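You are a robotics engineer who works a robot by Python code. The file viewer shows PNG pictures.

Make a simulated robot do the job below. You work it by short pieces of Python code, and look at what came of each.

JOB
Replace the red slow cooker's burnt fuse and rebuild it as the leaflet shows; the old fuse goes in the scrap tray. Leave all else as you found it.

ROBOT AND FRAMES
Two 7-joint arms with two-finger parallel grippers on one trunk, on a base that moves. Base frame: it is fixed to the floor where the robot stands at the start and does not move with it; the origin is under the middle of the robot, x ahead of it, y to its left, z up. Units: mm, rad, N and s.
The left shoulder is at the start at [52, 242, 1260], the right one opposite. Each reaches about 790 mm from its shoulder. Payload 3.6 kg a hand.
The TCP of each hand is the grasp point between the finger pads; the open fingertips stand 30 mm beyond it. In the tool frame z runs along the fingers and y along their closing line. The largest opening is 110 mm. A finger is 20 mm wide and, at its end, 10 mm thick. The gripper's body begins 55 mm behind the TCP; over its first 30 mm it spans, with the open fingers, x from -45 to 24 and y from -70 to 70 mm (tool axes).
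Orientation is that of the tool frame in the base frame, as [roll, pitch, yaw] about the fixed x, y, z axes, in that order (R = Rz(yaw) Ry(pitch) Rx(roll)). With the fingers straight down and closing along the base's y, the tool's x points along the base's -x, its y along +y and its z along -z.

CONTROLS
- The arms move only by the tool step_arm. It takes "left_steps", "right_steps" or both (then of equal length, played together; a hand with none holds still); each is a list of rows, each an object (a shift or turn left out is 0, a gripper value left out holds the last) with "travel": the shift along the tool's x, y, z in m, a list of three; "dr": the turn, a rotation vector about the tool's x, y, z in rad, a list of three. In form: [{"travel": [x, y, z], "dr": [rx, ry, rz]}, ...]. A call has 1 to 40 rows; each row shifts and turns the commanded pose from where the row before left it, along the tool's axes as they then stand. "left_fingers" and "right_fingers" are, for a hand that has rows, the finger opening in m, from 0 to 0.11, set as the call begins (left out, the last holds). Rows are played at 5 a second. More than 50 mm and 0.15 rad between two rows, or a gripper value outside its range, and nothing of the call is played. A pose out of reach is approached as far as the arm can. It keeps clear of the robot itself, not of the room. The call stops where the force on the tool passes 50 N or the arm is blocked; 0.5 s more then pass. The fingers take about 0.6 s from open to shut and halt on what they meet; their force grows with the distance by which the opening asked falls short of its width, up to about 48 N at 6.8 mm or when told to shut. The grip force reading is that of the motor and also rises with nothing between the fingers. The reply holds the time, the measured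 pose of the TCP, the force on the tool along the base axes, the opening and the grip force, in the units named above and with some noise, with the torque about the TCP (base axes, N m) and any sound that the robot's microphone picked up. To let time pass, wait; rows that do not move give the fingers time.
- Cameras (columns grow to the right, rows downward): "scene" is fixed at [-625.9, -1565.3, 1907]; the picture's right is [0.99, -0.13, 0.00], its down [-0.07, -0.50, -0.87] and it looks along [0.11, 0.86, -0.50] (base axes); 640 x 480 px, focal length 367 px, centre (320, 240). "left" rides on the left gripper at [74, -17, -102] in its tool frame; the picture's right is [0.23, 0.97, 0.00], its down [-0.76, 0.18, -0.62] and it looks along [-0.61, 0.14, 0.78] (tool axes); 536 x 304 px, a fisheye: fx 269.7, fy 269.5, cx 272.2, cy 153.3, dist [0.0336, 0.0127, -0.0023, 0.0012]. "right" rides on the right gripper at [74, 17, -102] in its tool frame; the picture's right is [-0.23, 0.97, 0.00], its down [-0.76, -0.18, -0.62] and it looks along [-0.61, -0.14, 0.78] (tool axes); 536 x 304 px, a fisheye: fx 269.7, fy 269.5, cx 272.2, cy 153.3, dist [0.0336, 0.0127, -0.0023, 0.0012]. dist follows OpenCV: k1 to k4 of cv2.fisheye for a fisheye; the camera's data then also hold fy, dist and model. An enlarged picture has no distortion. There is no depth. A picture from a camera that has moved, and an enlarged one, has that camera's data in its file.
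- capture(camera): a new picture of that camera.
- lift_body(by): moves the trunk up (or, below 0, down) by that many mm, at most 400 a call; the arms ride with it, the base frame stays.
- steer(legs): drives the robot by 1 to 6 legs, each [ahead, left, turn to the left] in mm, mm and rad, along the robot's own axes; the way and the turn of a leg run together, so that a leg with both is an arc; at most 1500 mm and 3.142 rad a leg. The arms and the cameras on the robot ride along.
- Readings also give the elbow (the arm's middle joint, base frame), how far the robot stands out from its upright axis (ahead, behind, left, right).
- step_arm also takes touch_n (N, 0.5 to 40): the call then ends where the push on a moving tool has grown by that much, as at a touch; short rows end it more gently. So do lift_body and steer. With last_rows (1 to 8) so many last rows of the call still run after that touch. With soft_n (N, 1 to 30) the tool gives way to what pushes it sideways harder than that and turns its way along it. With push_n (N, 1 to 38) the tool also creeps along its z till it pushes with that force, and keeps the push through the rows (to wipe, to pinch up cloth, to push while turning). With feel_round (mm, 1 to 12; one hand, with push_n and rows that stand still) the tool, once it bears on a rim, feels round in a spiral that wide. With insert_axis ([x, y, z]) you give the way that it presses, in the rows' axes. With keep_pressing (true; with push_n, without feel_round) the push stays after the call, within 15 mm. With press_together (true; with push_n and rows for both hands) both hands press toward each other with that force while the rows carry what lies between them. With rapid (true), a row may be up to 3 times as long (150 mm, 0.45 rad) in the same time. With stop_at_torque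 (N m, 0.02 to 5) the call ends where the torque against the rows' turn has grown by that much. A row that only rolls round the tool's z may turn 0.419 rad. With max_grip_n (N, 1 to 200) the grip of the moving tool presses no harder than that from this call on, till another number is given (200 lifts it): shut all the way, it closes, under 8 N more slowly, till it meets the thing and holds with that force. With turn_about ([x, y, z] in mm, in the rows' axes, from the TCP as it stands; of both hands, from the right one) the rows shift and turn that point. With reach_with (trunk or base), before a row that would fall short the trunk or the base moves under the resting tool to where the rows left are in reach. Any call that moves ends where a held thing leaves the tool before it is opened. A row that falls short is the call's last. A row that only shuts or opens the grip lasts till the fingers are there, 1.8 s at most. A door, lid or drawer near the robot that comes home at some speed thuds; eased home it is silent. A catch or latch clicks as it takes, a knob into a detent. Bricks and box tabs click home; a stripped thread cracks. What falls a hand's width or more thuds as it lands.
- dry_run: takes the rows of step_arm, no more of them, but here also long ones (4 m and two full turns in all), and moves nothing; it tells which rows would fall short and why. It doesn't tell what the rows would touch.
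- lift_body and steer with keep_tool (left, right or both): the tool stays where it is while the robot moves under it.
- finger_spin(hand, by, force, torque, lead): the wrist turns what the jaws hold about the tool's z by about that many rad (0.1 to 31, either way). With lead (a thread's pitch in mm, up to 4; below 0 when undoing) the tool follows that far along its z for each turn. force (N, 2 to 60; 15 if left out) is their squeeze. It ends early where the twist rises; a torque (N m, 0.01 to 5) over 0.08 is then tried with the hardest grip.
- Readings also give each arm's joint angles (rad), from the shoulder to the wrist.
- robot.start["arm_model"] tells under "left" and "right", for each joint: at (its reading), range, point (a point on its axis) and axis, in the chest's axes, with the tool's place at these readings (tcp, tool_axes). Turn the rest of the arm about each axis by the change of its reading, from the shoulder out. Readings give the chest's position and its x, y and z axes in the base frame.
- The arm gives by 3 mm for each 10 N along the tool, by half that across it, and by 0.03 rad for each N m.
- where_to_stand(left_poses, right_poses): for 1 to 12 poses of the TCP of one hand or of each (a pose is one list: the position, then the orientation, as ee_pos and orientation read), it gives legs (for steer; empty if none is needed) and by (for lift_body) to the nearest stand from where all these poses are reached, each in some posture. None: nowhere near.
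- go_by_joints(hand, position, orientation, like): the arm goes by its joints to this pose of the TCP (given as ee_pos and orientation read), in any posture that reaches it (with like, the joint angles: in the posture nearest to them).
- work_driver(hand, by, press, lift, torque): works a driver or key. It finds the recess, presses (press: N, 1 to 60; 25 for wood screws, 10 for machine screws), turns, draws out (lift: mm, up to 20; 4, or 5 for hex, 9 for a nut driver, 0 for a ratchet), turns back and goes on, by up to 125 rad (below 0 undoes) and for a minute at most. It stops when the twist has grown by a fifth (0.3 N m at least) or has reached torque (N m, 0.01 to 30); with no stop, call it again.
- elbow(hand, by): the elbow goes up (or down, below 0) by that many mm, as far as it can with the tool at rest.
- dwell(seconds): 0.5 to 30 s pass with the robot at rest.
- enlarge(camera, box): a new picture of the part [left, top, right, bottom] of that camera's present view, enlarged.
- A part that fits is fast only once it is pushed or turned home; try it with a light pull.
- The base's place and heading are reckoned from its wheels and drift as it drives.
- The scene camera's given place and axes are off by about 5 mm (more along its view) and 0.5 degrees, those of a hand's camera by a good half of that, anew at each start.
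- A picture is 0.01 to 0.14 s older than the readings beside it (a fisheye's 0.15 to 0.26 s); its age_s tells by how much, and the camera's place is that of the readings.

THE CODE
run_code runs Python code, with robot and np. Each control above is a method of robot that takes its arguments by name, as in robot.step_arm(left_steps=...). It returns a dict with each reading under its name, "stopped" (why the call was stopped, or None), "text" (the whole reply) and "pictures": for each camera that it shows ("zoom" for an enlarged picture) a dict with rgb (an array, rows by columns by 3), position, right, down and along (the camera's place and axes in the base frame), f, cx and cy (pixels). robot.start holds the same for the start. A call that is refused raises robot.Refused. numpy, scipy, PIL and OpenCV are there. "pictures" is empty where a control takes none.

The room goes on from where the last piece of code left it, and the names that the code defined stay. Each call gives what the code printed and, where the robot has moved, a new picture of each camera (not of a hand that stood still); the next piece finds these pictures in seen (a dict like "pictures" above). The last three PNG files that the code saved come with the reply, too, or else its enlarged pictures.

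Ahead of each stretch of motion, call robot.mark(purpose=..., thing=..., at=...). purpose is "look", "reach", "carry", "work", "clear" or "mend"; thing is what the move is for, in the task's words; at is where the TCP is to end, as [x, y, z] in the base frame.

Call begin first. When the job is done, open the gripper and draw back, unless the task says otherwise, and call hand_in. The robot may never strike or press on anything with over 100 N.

Request:
begin()

```text
The code runs in /workdir/runs/start0.
clock: 0.0
left_ee_pos: [470.0, 182.2, 1026.6]
left_orientation: [-3.141, -0.003, -3.14]
left_contact_force: [0.1, 0.1, 0.2]
left_moment: [-0.01, 0.02, -0.01]
left_grip_width: 110.1
left_grip_force: 0.1
left_joint angles: [1.272, 0.66, -1.187, 1.775, 2.075, -2.199, 1.808]
left_elbow: [298.7, 413.3, 1173.5]
right_ee_pos: [379.9, -157.9, 1026.9]
right_orientation: [3.141, -0.002, 3.14]
right_contact_force: [-0.2, 1.3, -0.7]
right_moment: [-0.02, 0.0, -0.01]
right_grip_width: 109.9
right_grip_force: 0.0
right_joint angles: [1.614, 0.756, -1.667, 2.136, -2.222, 1.787, -2.314]
right_elbow: [299.2, -432.7, 1247.4]
trunk travel left (down, up): [-375.0, 388.0]
robot x, y, heading: [-0.5, -0.3, -0.001]
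stands out: [526.0, 270.0, 485.0, 499.0]
chest position: [32.6, 0.9, 1261.2]
chest axes: [[0.996, 0.0, -0.0892], [0.0, 1.0, 0.0], [0.0892, 0.0, 0.996]]
at 0 s; pictures: scene, right, left
```

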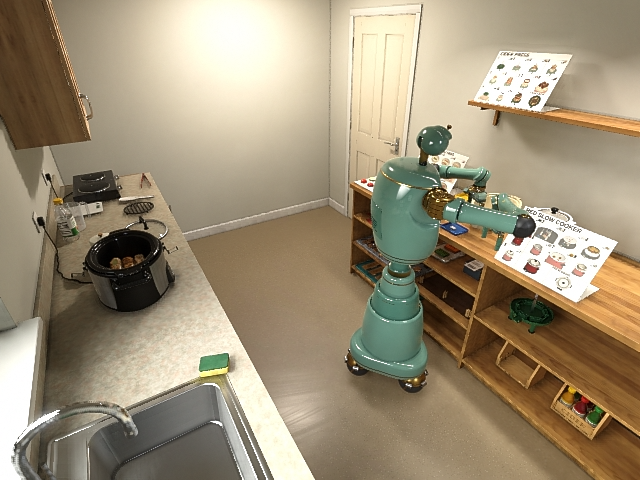

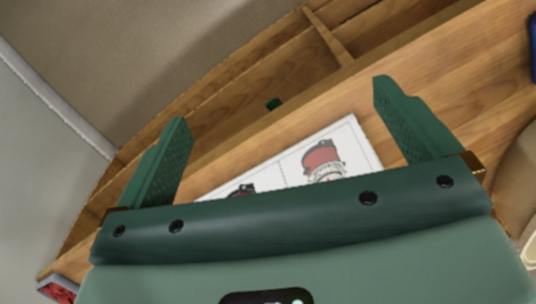

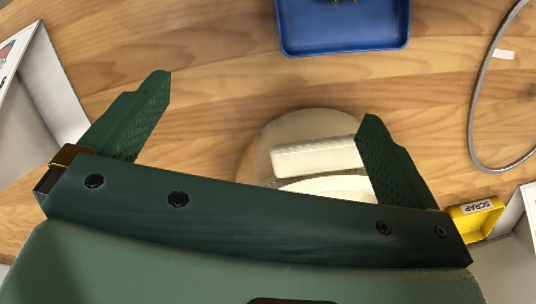

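```python
from PIL import Image
import cv2, json
print(robot.start.keys())
r=robot.enlarge(camera="scene", box=[485,195,625,305])
Image.fromarray(r['pictures']['zoom']['rgb']).save('a.png')
print(r['text'])
r=robot.enlarge(camera="scene", box=[400,130,600,280])
Image.fromarray(r['pictures']['zoom']['rgb']).save('b.png')
print(robot.start['arm_model'])
```

```text
dict_keys(['stopped', 'text', 'clock', 'left_ee_pos', 'left_orientation', 'left_contact_force', 'left_moment', 'left_grip_width', 'left_grip_force', 'left_joint angles', 'left_elbow', 'right_ee_pos', 'right_orientation', 'right_contact_force', 'right_moment', 'right_grip_width', 'right_grip_force', 'right_joint angles', 'right_elbow', 'trunk travel left (down, up)', 'robot x, y, heading', 'stands out', 'chest position', 'chest axes', 'pictures', 'arm_model'])
4.36 times; it has an f, cx and cy of its own
{'left': {'at': [1.27287, 0.66026, -1.18682, 1.77535, 2.07467, -2.19946, 1.80746], 'range': [[-1.15192, 2.96706], [-0.40143, 2.56563], [-2.56563, 2.56563], [0.03491, 2.51327], [-2.86234, 2.86234], [-2.86234, 2.86234], [-3.00197, 3.00197]], 'point': [[19.3, 173.7, 0.2], [19.3, 241.7, 0.2], [90.0, 299.1, -21.4], [274.0, 411.7, -66.4], [344.3, 347.3, -50.2], [439.6, 182.5, -4.3], [444.4, 182.5, -59.1]], 'axis': [[0.0, -1.0, 0.0], [0.293, 0.0, 0.9561], [-0.7552, -0.6133, 0.2314], [-0.052, -0.2959, -0.9538], [-0.4865, 0.8416, -0.2346], [-0.883, 0.202, 0.4237], [-0.0885, -0.0003, 0.9961]], 'slides': [False, False, False, False, False, False, False], 'tcp': [456.4, 182.6, -193.6], 'tool_axes': [[-0.9961, -0.001, -0.0885], [-0.001, 1.0, 0.0002], [0.0885, 0.0003, -0.9961]]}, 'right': {'at': [1.61513, 0.7559, -1.66679, 2.13541, -2.22215, 1.78792, -2.31378], 'range': [[-1.15192, 2.96706], [-0.40143, 2.56563], [-2.56563, 2.56563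], [0.03491, 2.51327], [-2.86234, 2.86234], [-2.86234, 2.86234], [-3.00197, 3.00197]], 'point': [[19.3, -173.7, 0.2], [19.3, -241.7, 0.2], [87.4, -305.9, 3.3], [266.2, -434.6, 8.5], [312.4, -350.0, 1.6], [349.7, -158.3, -12.6], [354.6, -158.3, -67.4]], 'axis': [[0.0, -1.0, 0.0], [0.0448, 0.0, -0.999], [0.7269, -0.6859, 0.0326], [0.0211, 0.0697, 0.9973], [0.1908, 0.9789, -0.0725], [-0.5914, 0.5852, -0.5548], [0.0883, -0.0004, -0.9961]], 'slides': [False, False, False, False, False, False, False], 'tcp': [366.5, -158.3, -201.9], 'tool_axes': [[-0.9961, -0.0006, -0.0883], [-0.0006, 1.0, -0.0004], [0.0883, -0.0004, -0.9961]]}}
at 0 s; pictures: a.png, b.png
```

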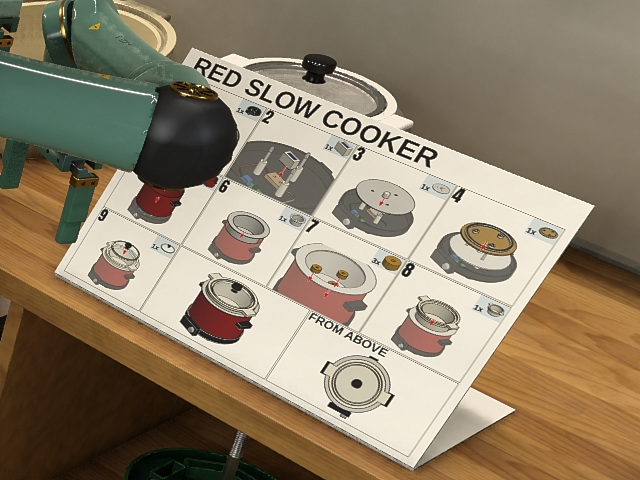

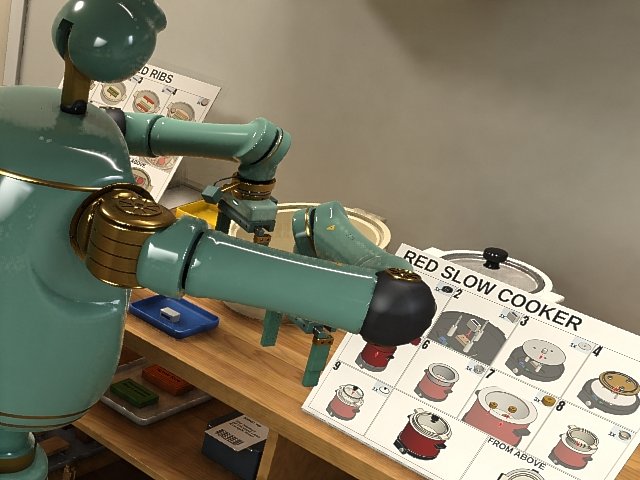

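```python
def zoom(cam, box, name=None):
    r=robot.enlarge(camera=cam, box=box)
    p=r['pictures']['zoom']
    if name: Image.fromarray(p['rgb']).save(name)
    return p
p=zoom('scene',[520,208,590,260],'a.png');print(p['rgb'].shape)
zoom('scene',[495,228,565,280],'b.png')
zoom('scene',[545,235,615,300],'c.png')
```

```text
(480, 640, 3)
at 0 s; pictures: a.png, b.png, c.png
```

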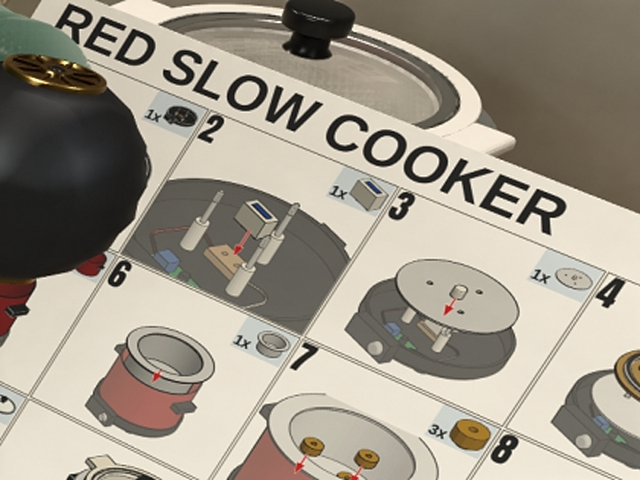

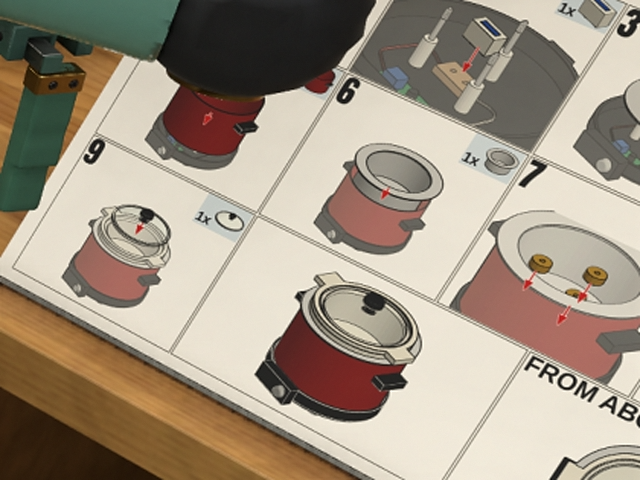

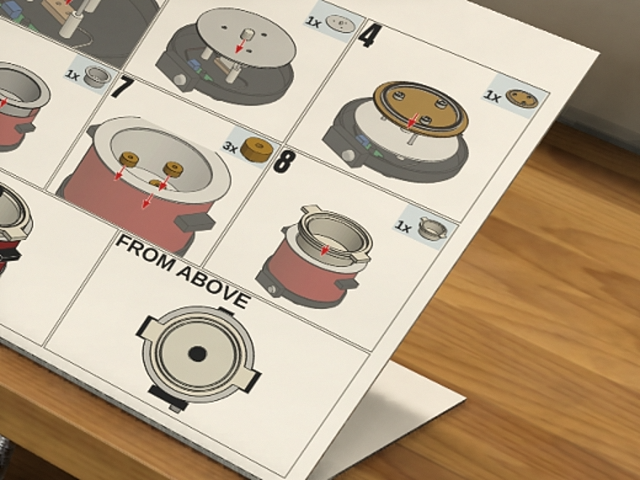

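```python
zoom('scene',[420,140,520,250],'a.png')
zoom('scene',[340,140,440,290],'b.png')
zoom('left',[200,0,536,304],'c.png')
```

```text
at 0 s; pictures: a.png, b.png, c.png
```

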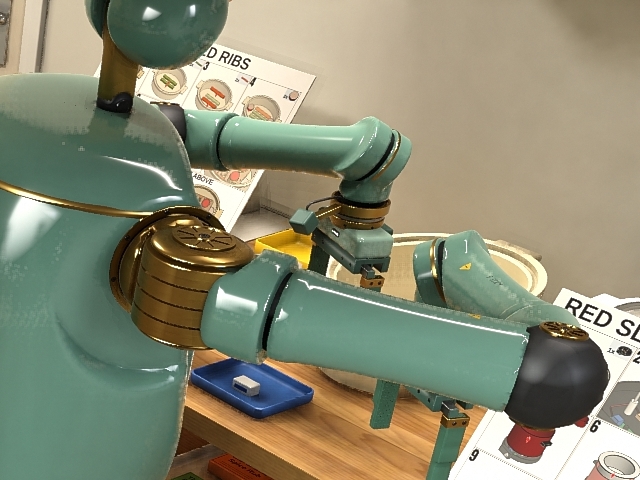

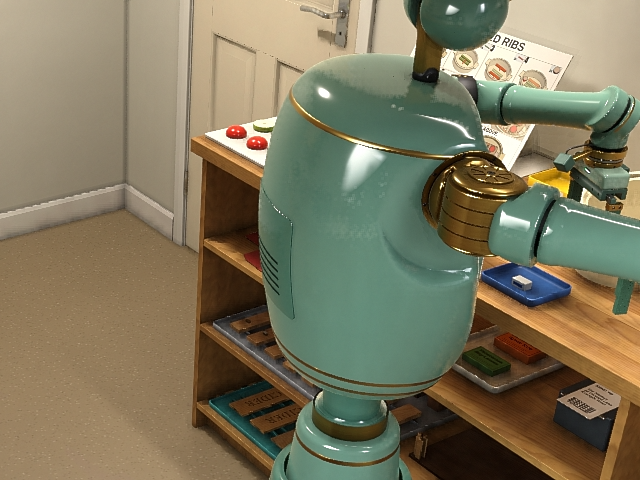

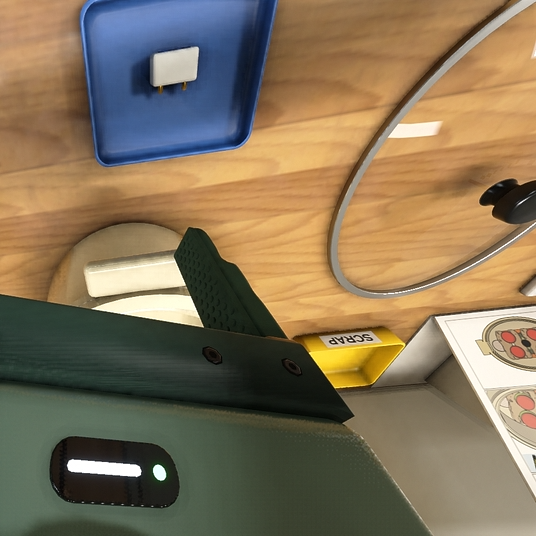

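```python
for c,p in robot.start['pictures'].items():
    print(c,{k:(v if k!='rgb' else v.shape) for k,v in p.items()})
p=zoom('left',[0,0,536,304],'a.png');print({k:(v if k!='rgb' else v.shape) for k,v in p.items()})
p=zoom('right',[0,0,536,304],'b.png');print({k:(v if k!='rgb' else v.shape) for k,v in p.items()})
p=zoom('scene',[440,160,640,310],'c.png')
```

```text
scene {'position': array([ -625.9, -1565.3,  1907. ]), 'right': array([ 0.9915, -0.1304,  0.    ]), 'down': array([-0.0652, -0.4962, -0.8658]), 'along': array([ 0.1129,  0.8584, -0.5004]), 'f': 366.6, 'cx': 320.0, 'cy': 240.0, 'age_s': 0.023, 'rgb': (480, 640, 3)}
right {'position': array([ 306.2, -142. , 1129.7]), 'right': array([ 2.266e-01,  9.740e-01, -6.000e-04]), 'down': array([ 0.7629, -0.1771,  0.6218]), 'along': array([ 0.6056, -0.1414, -0.7831]), 'f': 269.7, 'cx': 272.2, 'cy': 153.3, 'fy': 269.5, 'dist': array([ 0.0336,  0.0127, -0.0023,  0.0012]), 'model': 'fisheye', 'age_s': 0.206, 'rgb': (304, 536, 3)}
left {'position': array([ 396.,  165., 1130.]), 'right': array([-2.276e-01,  9.737e-01, -5.000e-04]), 'down': array([0.7624, 0.1785, 0.6221]), 'along': array([ 0.6058,  0.1412, -0.783 ]), 'f': 269.7, 'cx': 272.2, 'cy': 153.3, 'fy': 269.5, 'dist': array([ 0.0336,  0.0127, -0.0023,  0.0012]), 'model': 'fisheye', 'age_s': 0.158, 'rgb': (304, 536, 3)}
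{'position': array([ 396.,  165., 1130.]), 'right': array([-2.276e-01,  9.737e-01, -5.000e-04]), 'down': array([0.7624, 0.1785, 0.6221]), 'along': array([ 0.6058,  0.1412, -0.783 ]), 'f': 163.1, 'cx': 276.1, 'cy': 269.5, 'age_s': 0.158, 'rgb': (536, 536, 3)}
{'position': array([ 306.2, -142. , 1129.7]), 'right': array([ 2.266e-01,  9.740e-01, -6.000e-04]), 'down': array([ 0.7629, -0.1771,  0.6218]), 'along': array([ 0.6056, -0.1414, -0.7831]), 'f': 163.1, 'cx': 276.1, 'cy': 269.5, 'age_s': 0.206, 'rgb': (536, 536, 3)}
at 0 s; pictures: a.png, b.png, c.png
```

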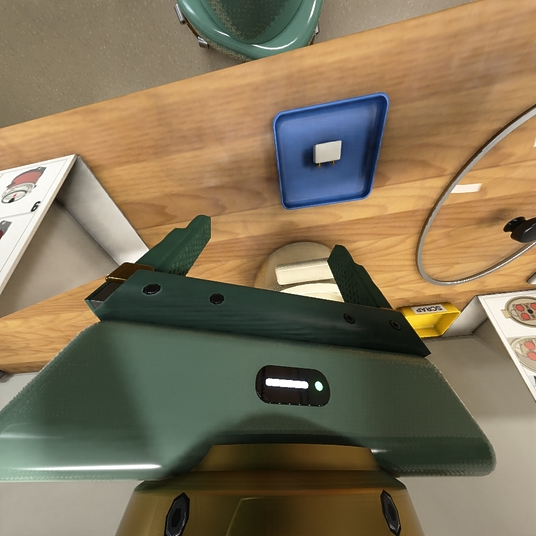

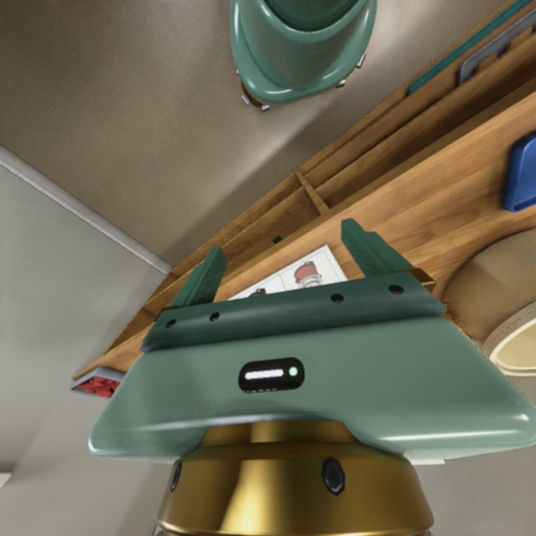

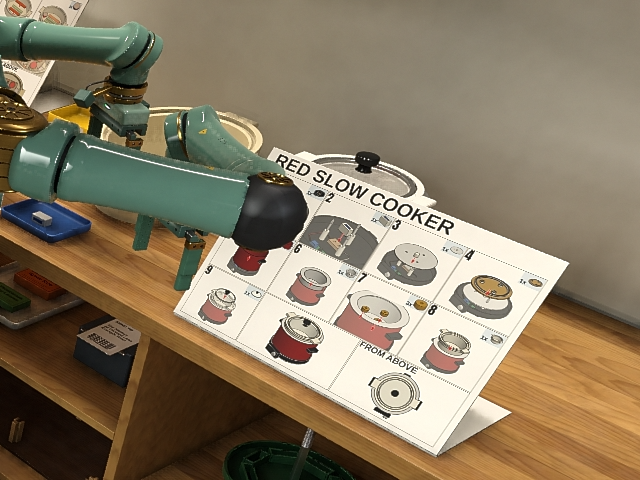

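```python
from scipy.spatial.transform import Rotation as Rot
from scipy.optimize import least_squares
np.set_printoptions(precision=3,suppress=True,linewidth=150)
def ray(p,u,v):
    if p.get('model')=='fisheye':
        K=np.array([[p['f'],0,p['cx']],[0,p['fy'],p['cy']],[0,0,1.]])
        x,y=cv2.fisheye.undistortPoints(np.array([[[u,v]]],float),K,np.array(p['dist'],float))[0,0]
    else:
        x=(u-p['cx'])/p['f'];y=(v-p['cy'])/p['f']
    d=x*np.array(p['right'])+y*np.array(p['down'])+np.array(p['along'])
    return np.array(p['position'],float),d/np.linalg.norm(d)
def onz(p,u,v,z):
    o,d=ray(p,u,v);return o+d*(z-o[2])/d[2]
def proj(p,X):
    X=np.atleast_2d(np.array(X,float))-p['position']
    c=np.stack([X@p['right'],X@p['down'],X@p['along']],1)
    if p.get('model')=='fisheye':
        r=np.hypot(c[:,0],c[:,1]);th=np.arctan2(r,c[:,2]);k=p['dist']
        td=th*(1+k[0]*th**2+k[1]*th**4+k[2]*th**6+k[3]*th**8)
        o=np.stack([p['f']*td*c[:,0]/r+p['cx'],p['fy']*td*c[:,1]/r+p['cy']],1)
    else:
        o=np.stack([p['f']*c[:,0]/c[:,2]+p['cx'],p['f']*c[:,1]/c[:,2]+p['cy']],1)
    return o if len(o)>1 else o[0]
def tri(*obs):
    A=np.zeros((3,3));b=np.zeros(3);R=[]
    for p,u,v in obs:
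        o,d=ray(p,u,v);M=np.eye(3)-np.outer(d,d);A+=M;b+=M@o;R.append((o,M))
    X=np.linalg.solve(A,b)
    return X,[round(float(np.linalg.norm(M@(X-o))),1) for o,M in R]
S1=zoom('scene',[432,212,478,246],'a.png')
L1=zoom('left',[260,0,430,70],'b.png')
S2=zoom('scene',[510,190,590,250],'c.png')
L0=zoom('left',[0,0,536,304]);R0=zoom('right',[0,0,536,304])
```

```text
at 0 s; pictures: a.png, b.png, c.png
```

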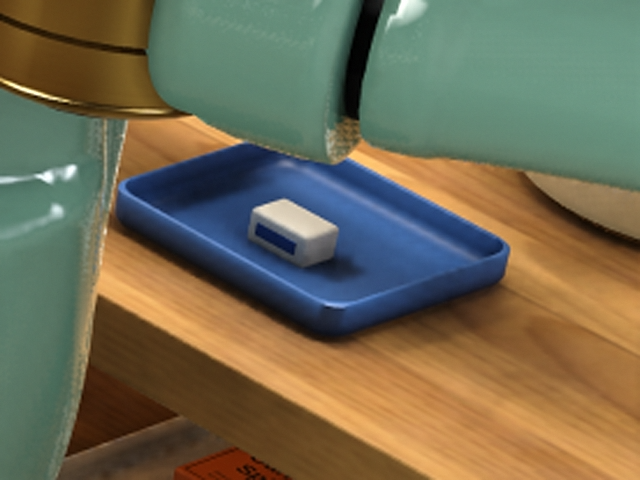

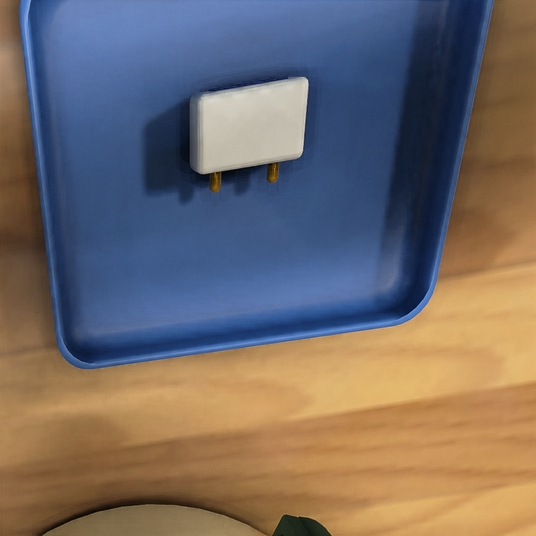

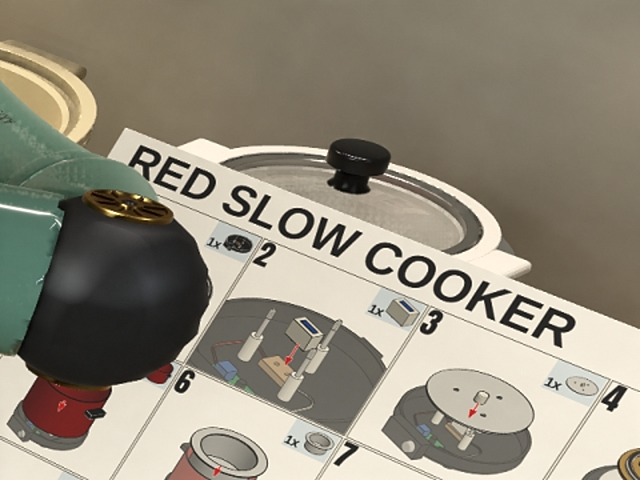

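```python
# fuse top face centre
print('fuse top',tri((S1,295,217),(L1,253,126)))
print('tray far right corner',tri((S1,507,248),(L1,73,363)))
print('tray near right',tri((S1,333,308),(L0,275,116)))
print('tray near left',tri((S1,123,187),(L0,386,94)))
S3=zoom('scene',[440,160,640,310])
print('leaf corner',tri((S3,174,312),(L0,77,154),(R0,327,244)))
```

```text
fuse top (array([396.473, 224.646, 892.193]), [4.6, 4.6])
tray far right corner (array([474.983, 193.598, 886.316]), [6.0, 6.0])
tray near right (array([381.043, 156.183, 886.685]), [5.5, 5.5])
tray near left (array([338.239, 261.755, 891.64 ]), [3.3, 3.3])
leaf corner (array([474.808, -88.005, 869.827]), [9.8, 5.6, 4.4])
at 0 s; pictures: 018_zoom.png
```

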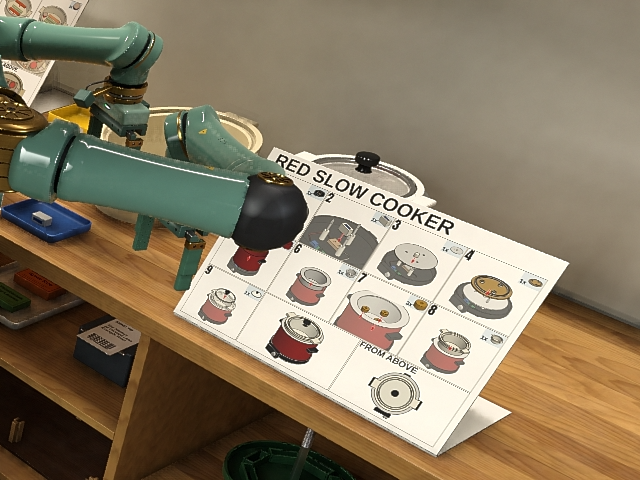

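```python
Z=872
for n,(u,v) in dict(e1=(0,128),e2=(250,63),e3=(500,0),trayA=(275,116),trayB=(386,94),trayC=(372,196),trayD=(285,209),potbase=(300,241),lidleft=(417,262),lidknob=(520,228),scrap1=(400,308),scrap2=(450,303),scrap3=(442,335),leaf1=(77,154),leafback=(140,262),leaf2=(478,296)).items():
    print('L',n,onz(L0,u,v,Z))
for n,(u,v) in dict(e1=(536,91),e2=(330,212),e3=(100,361),leaf=(327,244)).items():
    print('R',n,onz(R0,u,v,Z))
for n,(u,v) in dict(leafL=(174,312),leafR=(437,456),leafRback=(513,411),edge=(0,237),edge2=(430,472),back1=(560,293),back2=(640,326)).items():
    print('S',n,onz(S3,u,v,Z))
S0=robot.start['pictures']['scene']
for n,(u,v) in dict(endL=(350,183),e=(640,352),).items():
    print('S',n,onz(S0,u,v,Z))
for z in (1050,1100,1150,1200):
    print(z,onz(S2,359,150,z),onz(S3,274,148,z),onz(S3,572,261,z))
```

```text
L e1 [ 460.342 -159.38   872.   ]
L e2 [342.932 125.474 872.   ]
L e3 [258.371 333.465 872.   ]
L trayA [375.226 158.711 872.   ]
L trayB [330.658 272.486 872.   ]
L trayC [427.146 318.61  872.   ]
L trayD [475.039 197.605 872.   ]
L potbase [523.073 238.106 872.   ]
L lidleft [514.865 474.509 872.   ]
L lidknob [415.57  590.013 872.   ]
L scrap1 [644.408 539.117 872.   ]
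L scrap2 [600.479 643.437 872.   ]
L scrap3 [724.965 746.722 872.   ]
L leaf1 [468.518 -82.64  872.   ]
L leafback [637.93  -51.122 872.   ]
L leaf2 [565.316 684.951 872.   ]
R e1 [329.383 140.321 872.   ]
R e2 [411.985 -79.557 872.   ]
R e3 [ 775.061 -910.067  872.   ]
R leaf [469.231 -86.318 872.   ]
S leafL [484.904 -89.048 872.   ]
S leafR [ 644.977 -475.143  872.   ]
S leafRback [ 825.98 -398.43  872.  ]
S edge [307.243 187.626 872.   ]
S edge2 [ 611.557 -504.049  872.   ]
S back1 [1156.363 -118.212  872.   ]
S back2 [1201.061 -224.894  872.   ]
S endL [ -48.177 1051.69   872.   ]
S e [ 670.974 -762.937  872.   ]
1050 [ 888.271   76.302 1050.   ] [ 749.244  127.427 1050.   ] [ 939.256 -290.201 1050.   ]
1100 [ 799.93   -19.474 1100.   ] [ 669.014   28.668 1100.   ] [ 847.94  -364.594 1100.   ]
1150 [ 711.588 -115.25  1150.   ] [ 588.784  -70.091 1150.   ] [ 756.624 -438.987 1150.   ]
1200 [ 623.247 -211.026 1200.   ] [ 508.553 -168.85  1200.   ] [ 665.308 -513.38  1200.   ]
at 0 s; pictures: none, as the robot has not moved
```

```python
TH=np.arctan2(517,1243)
N=np.array([np.cos(TH),np.sin(TH),0]);T=np.array([-np.sin(TH),np.cos(TH),0]);UP=np.array([0,0,1.])
def W(a,b,z): return a*N+b*T+z*UP
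def AB(p): p=np.array(p,float);return np.array([p@N,p@T,p[2]])
def Rdown(yaw=0,tilt=0):
    # yaw relative to table frame; 0 = camera on robot side, closing along table edge. tilt>0: fingers point forward (along the yaw heading)
    R0=Rot.from_euler('xyz',[np.pi,0,np.pi]).as_matrix()
    return Rot.from_euler('z',TH+yaw).as_matrix()@Rot.from_euler('y',-tilt).as_matrix()@R0
def rpy(R): return list(Rot.from_matrix(R).as_euler('xyz'))
def pose(p,R): return [float(x) for x in p]+[float(x) for x in rpy(R)]
print(TH, Rdown(0,0.3)[:,2])
for z in (900,1100,1300):
    r=robot.where_to_stand(right_poses=[pose(W(730,-325,z),Rdown())])
    print(z,r['text'])
    r=robot.where_to_stand(left_poses=[pose(W(730,-325,z),Rdown())])
    print(z,r['text'])
r=robot.where_to_stand(right_poses=[pose(W(730,-325,z),Rdown()) for z in (900,1100,1300)]);print(r)
```

```text
0.3941625842702742 [ 0.273  0.113 -0.955]
900 legs: [[150.0, -75.0, 0.0], [0.0, 0.0, 0.524]]
by: -200.0
900 legs: [[150.0, -150.0, 0.0], [0.0, 0.0, -0.262]]
by: -200.0
1100 legs: [[150.0, -75.0, 0.0], [0.0, 0.0, 1.047]]
by: 0.0
1100 legs: [[225.0, -225.0, 0.0], [0.0, 0.0, -0.262]]
by: 0.0
1300 legs: [[150.0, -75.0, 0.0], [0.0, 0.0, 1.047]]
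by: 100.0
1300 legs: [[225.0, -225.0, 0.0], [0.0, 0.0, -0.524]]
by: 0.0
{'stopped': None, 'text': 'legs: [[150.0, -75.0, 0.0], [0.0, 0.0, 1.047]]\nby: 0.0', 'legs': [[150.0, -75.0, 0.0], [0.0, 0.0, 1.047]], 'by': 0.0, 'pictures': {}}
at 0 s; pictures: scene
```

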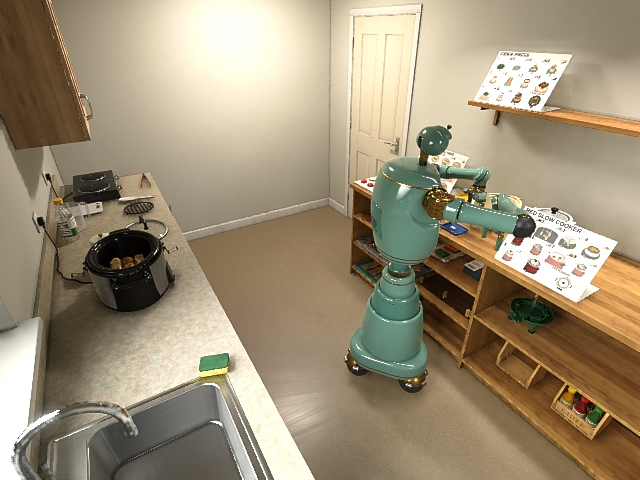

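```python
from scipy.spatial.transform import Slerp
ST=dict(robot.start)
def upd(r):
    for k,v in r.items():
        if k not in('pictures','text','stopped'): ST[k]=v
    return r
def cur(h): return np.array(ST[h+'_ee_pos'],float),Rot.from_euler('xyz',ST[h+'_orientation']).as_matrix()
def path(h,wps,step=40.,astep=0.13,n=None,blend=0,start=None,ease=True):
    """poses along waypoints; corners rounded by blend mm"""
    p0,R0=start if start is not None else cur(h)
    P=[p0];Rs=[R0]
    for w in wps:
        p,R=w if isinstance(w,tuple) else (w,None)
        P.append(np.array(p,float) if p is not None else P[-1]);Rs.append(R if R is not None else Rs[-1])
    c=[max(np.linalg.norm(P[i+1]-P[i])/step,Rot.from_matrix(Rs[i].T@Rs[i+1]).magnitude()/astep,1e-4) for i in range(len(P)-1)]
    s=np.r_[0,np.cumsum(c)];M=600
    u=np.linspace(0,s[-1],M)
    PP=np.stack([np.interp(u,s,[p[k] for p in P]) for k in range(3)],1)
    if blend>0:
        for i in range(1,len(P)-1):
            l0=np.linalg.norm(P[i]-P[i-1]);l1=np.linalg.norm(P[i+1]-P[i])
            if l0<1 or l1<1: continue
            f0=min(blend/l0,0.5);f1=min(blend/l1,0.5)
            ua=s[i]-f0*c[i-1];ub=s[i]+f1*c[i]
            A=P[i]+(P[i-1]-P[i])*f0;B=P[i]+(P[i+1]-P[i])*f1
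            m=(u>=ua)&(u<=ub);t=((u[m]-ua)/(ub-ua))[:,None]
            PP[m]=(1-t)**2*A+2*t*(1-t)*P[i]+t**2*B
    sl=Slerp(s,Rot.from_matrix(np.array(Rs)))
    if n is None: n=int(np.ceil(s[-1]+(1.0 if ease and s[-1]>1.5 else 0)))
    n=max(n,1)
    w=np.ones(n)
    if ease and n>=3: w[0]=0.55;w[-1]=0.45
    q=np.cumsum(w)/w.sum()*s[-1];q[-1]=s[-1];q=np.minimum(q,s[-1])
    return [(np.array([np.interp(x,u,PP[:,k]) for k in range(3)]),sl(x).as_matrix()) for x in q],(p0,R0)
def torows(poses,start):
    p,R=start;rows=[]
    for q,Q in poses:
        rows.append({'travel':[float(x) for x in R.T@(q-p)/1000],'dr':[float(x) for x in Rot.from_matrix(R.T@Q).as_rotvec()]});p,R=q,Q
    return rows
def rows(h,wps,**k): return torows(*path(h,wps,**k))
def show(r,hs=('left','right')):
    print('t',r.get('clock'),'stopped:',r['stopped'])
    for h in hs:
        if h+'_ee_pos' in r:
            R=cur(h)[1]
            print(' ',h,'abz',AB(r[h+'_ee_pos']).round(1),'zax',AB(R[:,2]).round(3),'yax',AB(R[:,1]).round(3),'F',AB(r[h+'_contact_force']).round(1),'M',AB(r[h+'_moment']).round(2),'w',r[h+'_grip_width'],'gf',r[h+'_grip_force'],'elb',AB(r[h+'_elbow']).round(0),'q',np.round(r[h+'_joint angles'],2))
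    for l in r['text'].split('\n'):
        if not l.startswith(('left_','right_','clock','chest axes','stands out')): print('  |',l)
def mv(h,wps,fingers=None,dry=False,hold=0,opts={},**k):
    rw=rows(h,wps,**k)+[{'travel':[0,0,0]}]*hold
    a={h+'_steps':rw}
    if dry:
        r=robot.dry_run(**a);print('dry',len(rw),r['text']);return r
    if fingers is not None: a[h+'_fingers']=fingers/1000
    r=upd(robot.step_arm(**a,**opts));show(r,(h,));return r
def mv2(wl,wr,fl=None,fr=None,dry=False,opts={},**k):
    n=max(len(path('left',wl,**k)[0]),len(path('right',wr,**k)[0]))
    a={'left_steps':rows('left',wl,n=n,**k),'right_steps':rows('right',wr,n=n,**k)}
    if dry:
        r=robot.dry_run(**a);print('dry',n,r['text']);return r
    if fl is not None:a['left_fingers']=fl/1000
    if fr is not None:a['right_fingers']=fr/1000
    r=upd(robot.step_arm(**a,**opts));show(r);return r
def mark(pu,th,at): robot.mark(purpose=pu,thing=th,at=[float(x) for x in at])
print(AB(cur('left')[0]),AB(cur('right')[0]))
for (u,v) in [(470,102),(640,128),(497,123),(555,110)]:
    o,d=ray(S0,u,v)
    for a in (800,1020):
        print((u,v),AB(o+d*(a-o@N)/(d@N)))
for (u,v) in [(352,368),(412,390),(424,378),(348,358)]: print('wheel',onz(S0,u,v,20))
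mv('right',[(W(330,-300,1200),Rdown(-0.2,0.3)),(W(520,-320,1290),Rdown(0,0.6))],blend=80,dry=True)
```

```text
[ 503.931  -12.268 1026.6  ] [ 290.13  -291.687 1026.9  ]
(470, 102) [ 800.     381.218 1515.658]
(470, 102) [1020.     557.54  1472.155]
(640, 128) [ 800.    -510.662 1538.223]
(640, 128) [1020.    -433.487 1497.228]
(497, 123) [ 800.     166.077 1431.054]
(497, 123) [1020.     318.483 1378.145]
(555, 110) [ 800.    -136.85  1551.842]
(555, 110) [1020.     -18.119 1512.361]
wheel [-210.553   18.607   20.   ]
wheel [ 113.846 -190.551   20.   ]
wheel [ 218.207 -116.057   20.   ]
wheel [-219.857  102.851   20.   ]
dry 11 every row is in reach
at 0 s; pictures: scene
```

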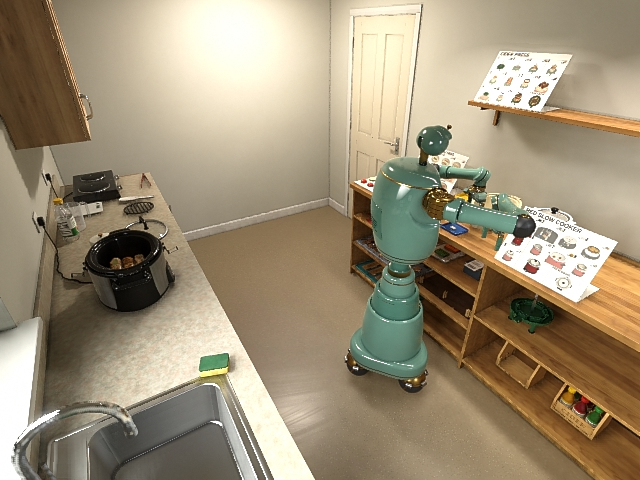

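```python
g=W(560,-320,1290)
mark('reach','slow cooker lid',g)
r=mv('right',[(W(330,-300,1220),Rdown(-0.2,0.25)),(g,Rdown(0,0.5))],blend=90)
Ra=zoom('right',[0,0,536,304],'a.png')
```

```text
t 3.2 stopped: None
  right abz [ 512.  -317.4 1278.3] zax [ 0.445 -0.022 -0.895] yax [0.051 0.999 0.001] F [ 0.2  0.2 -0.5] M [-0.05 -0.02  0.01] w 109.9 gf 0.0 elb [ 153. -407. 1441.] q [ 2.35  0.32 -2.09  1.3  -1.47  1.32 -3.01]
  | right hand out of reach, approached as far as the arm can: row 11 (row 11: joint 7 at its end (1 is at the shoulder); short by 31.0 mm and 0.052 rad)
  | right joints allow a turn about the tool's z of: [6.109, 0.0]
  | trunk travel left (down, up): [-375.0, 388.0]
  | robot x, y, heading: [-0.5, -0.3, -0.001]
  | chest position: [32.6, 1.1, 1261.1]
at 3 s; pictures: scene, right, a.png
```

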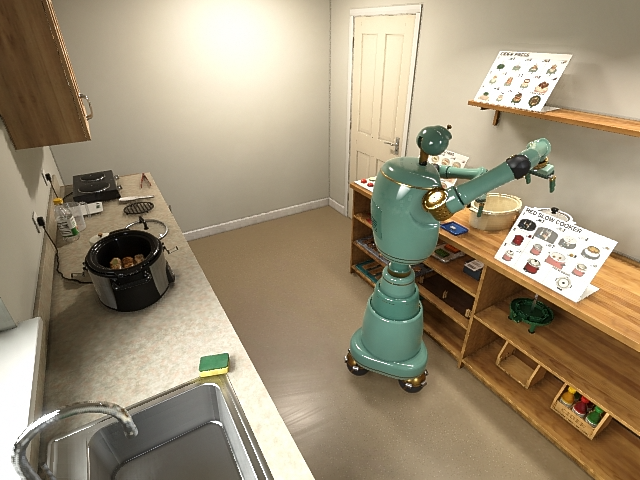

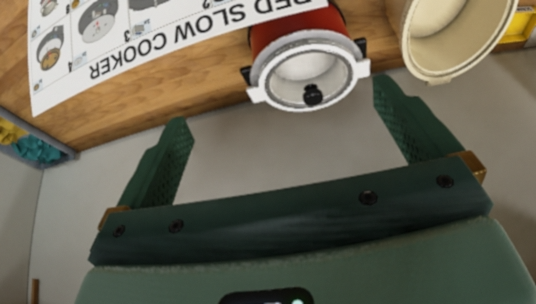

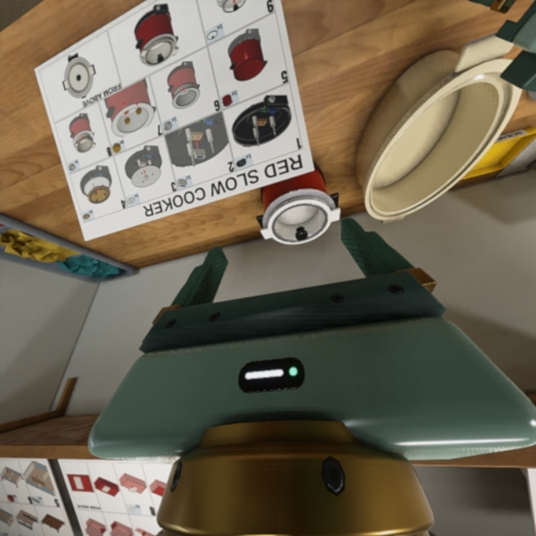

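```python
def save(p,name,flip=False,scale=1):
    im=Image.fromarray(p['rgb'])
    if flip: im=im.rotate(180)
    if scale!=1: im=im.resize((int(im.width*scale),int(im.height*scale)),Image.LANCZOS)
    im.save(name)
Sl=zoom('scene',[490,200,625,305])
# rectify leaflet from several 6x tiles
corn=np.array([[527.5,206.5],[618.5,241.5],[576.5,302.5],[494.5,257.5]])
H=cv2.getPerspectiveTransform(np.float32([[0,0],[1680,0],[1680,1188],[0,1188]]),np.float32(corn))
acc=np.zeros((1188,1680,3));wt=np.zeros((1188,1680,1))
for bx in ([490,200,570,260],[545,215,625,275],[490,235,570,295],[540,247,620,307]):
    p=zoom('scene',bx)
    s=p['f']/S0['f'];A=np.array([[s,0,p['cx']-s*320],[0,s,p['cy']-s*240],[0,0,1]])
    w=cv2.warpPerspective(p['rgb'],A@H,(1680,1188),flags=cv2.INTER_CUBIC|cv2.WARP_INVERSE_MAP)
    m=cv2.warpPerspective(np.pad(np.ones((470,630),np.float32),5),A@H,(1680,1188),flags=cv2.INTER_NEAREST|cv2.WARP_INVERSE_MAP)[...,None]
    acc+=w*m;wt+=m
Image.fromarray((acc/np.maximum(wt,1e-6)).astype(np.uint8)).save('a.png')
Rb=zoom('right',[220,0,400,130]);save(Rb,'b.png',True,1.5)
Rc=zoom('right',[100,0,330,60]);save(Rc,'c.png',True,1.5)
```

```text
at 3 s; pictures: a.png, b.png, c.png
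```

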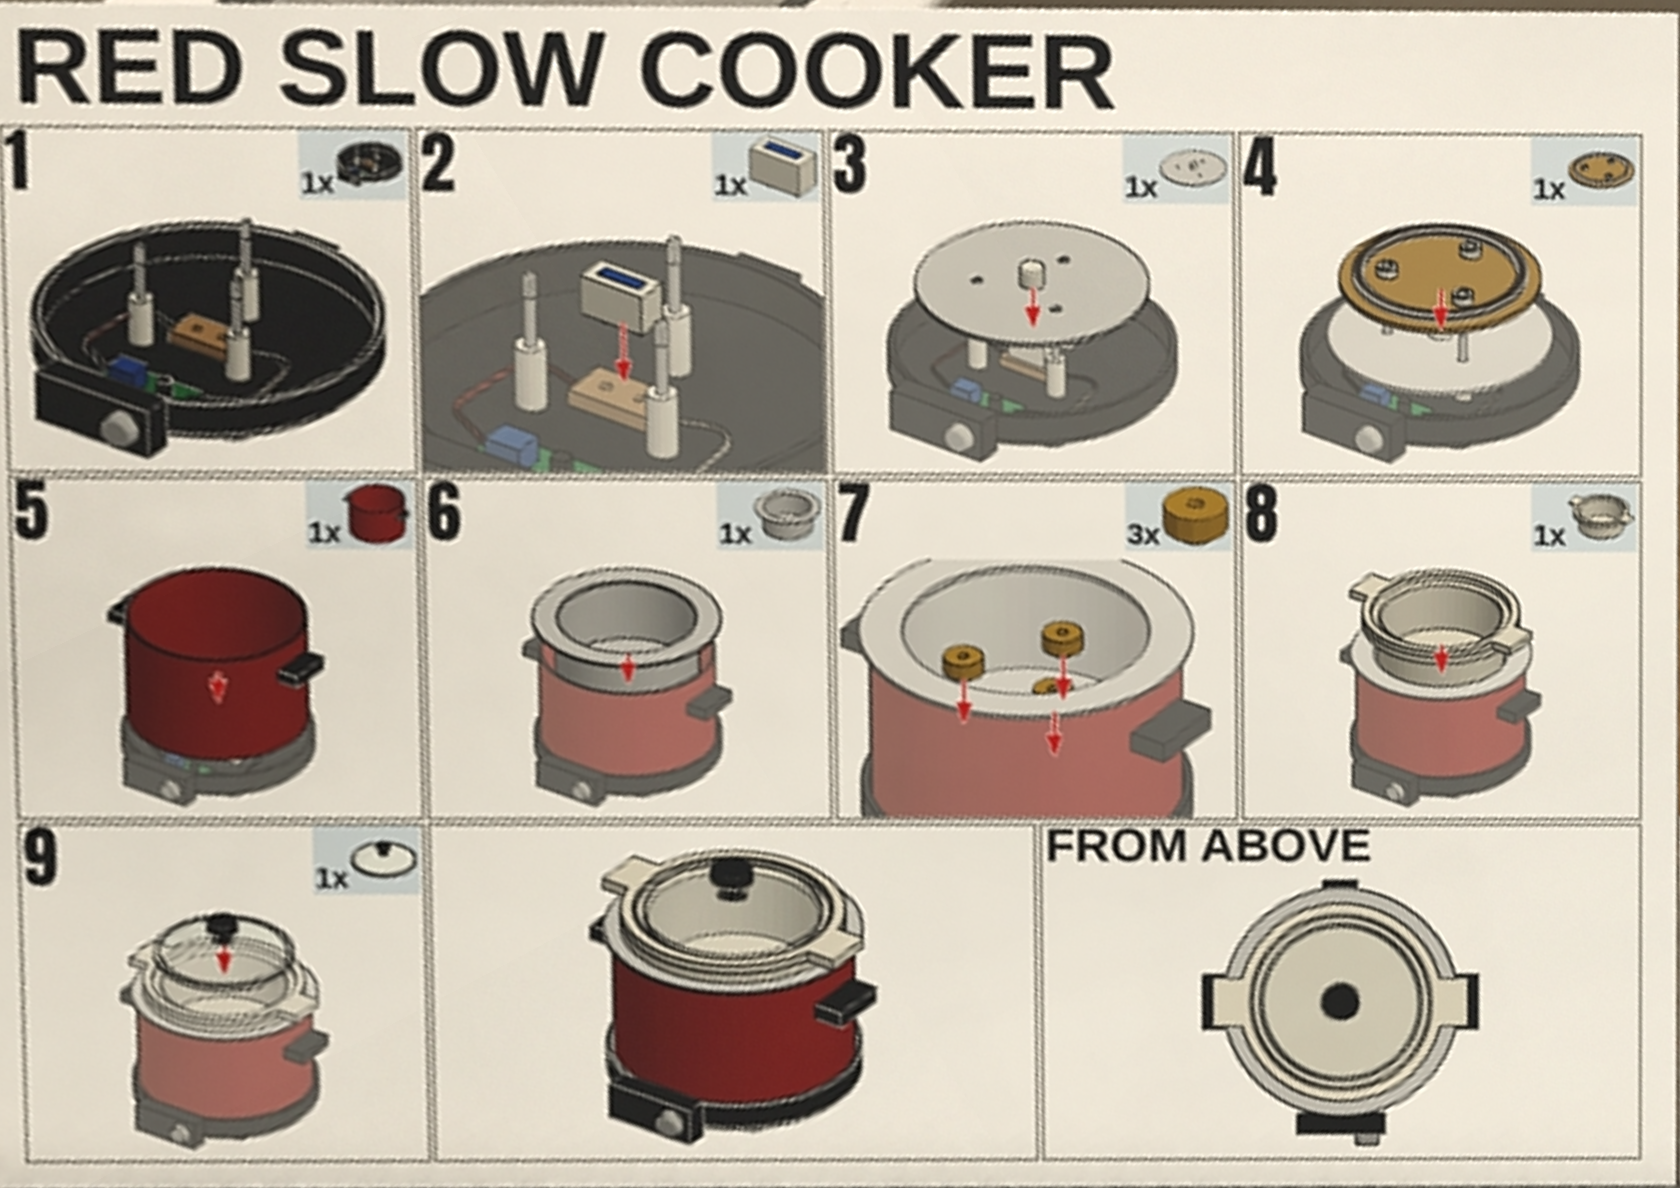

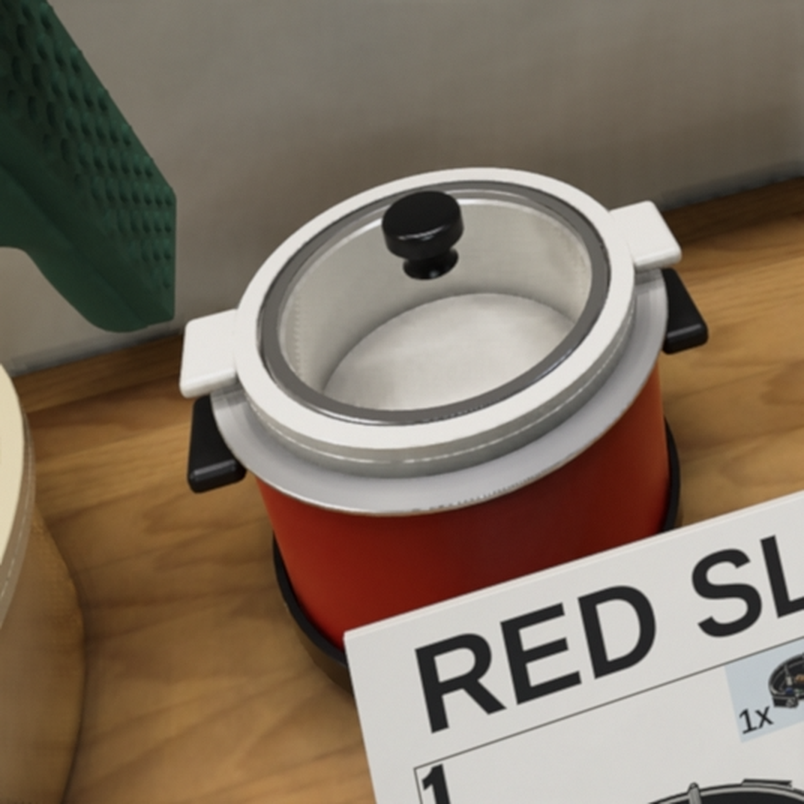

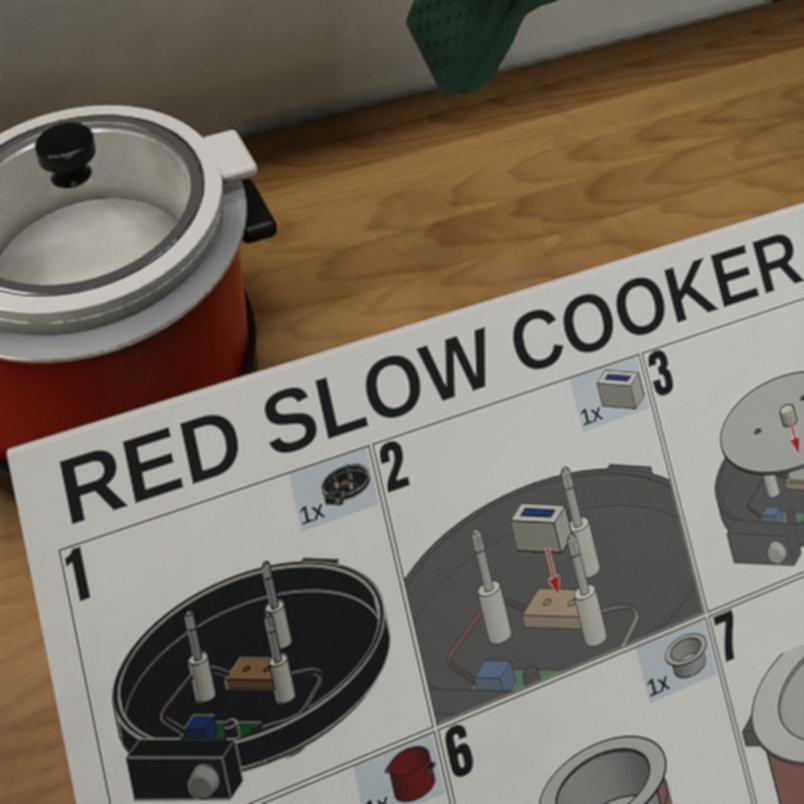

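```python
def fl(p,u,v,s=1.5):
    h,w=p['rgb'].shape[:2];return (p,w-u/s-0.5,h-v/s-0.5)
def tab(*o):
    X,e=tri(*o);return AB(X).round(1),e
print('knob top',tab((S2,359,150),fl(Rb,422,213)))
print('leaf top-left',tab((S2,124,129),fl(Rb,345,633)))
print('leaf top-right',tab((S3,572,261),(Ra,85,240)))
print('leaf bot-right',tab((S3,437,456),(Ra,35,68)))
print('crock handle R far corner',tab((S2,531,262),fl(Rb,653,203)))
print('crock handle R near corner',tab((S2,508,272),fl(Rb,679,248)))
print('crock handle L far corner',tab((S2,199,139),fl(Rb,186,321)))
Sp=zoom('scene',[460,180,540,240],'a.png')
Rd=zoom('right',[340,0,536,120]);save(Rd,'b.png',True,1.5)
Re=zoom('right',[0,40,200,200]);save(Re,'c.png',True,1.5)
```

```text
knob top (array([ 787.3, -295.8, 1071.4]), [5.1, 5.1])
leaf top-left (array([ 556.7, -263.9, 1130.3]), [4.2, 4.2])
leaf top-right (array([ 561.3, -683.5, 1128.4]), [7.4, 7.4])
leaf bot-right (array([ 411.6, -681.5,  867.1]), [6.5, 6.5])
crock handle R far corner (array([ 810. , -408. , 1030.7]), [6.4, 6.4])
crock handle R near corner (array([ 774.3, -409.9, 1032.1]), [9.0, 9.0])
crock handle L far corner (array([ 799.9, -185.3, 1033.9]), [5.0, 5.0])
at 3 s; pictures: a.png, b.png, c.png
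```

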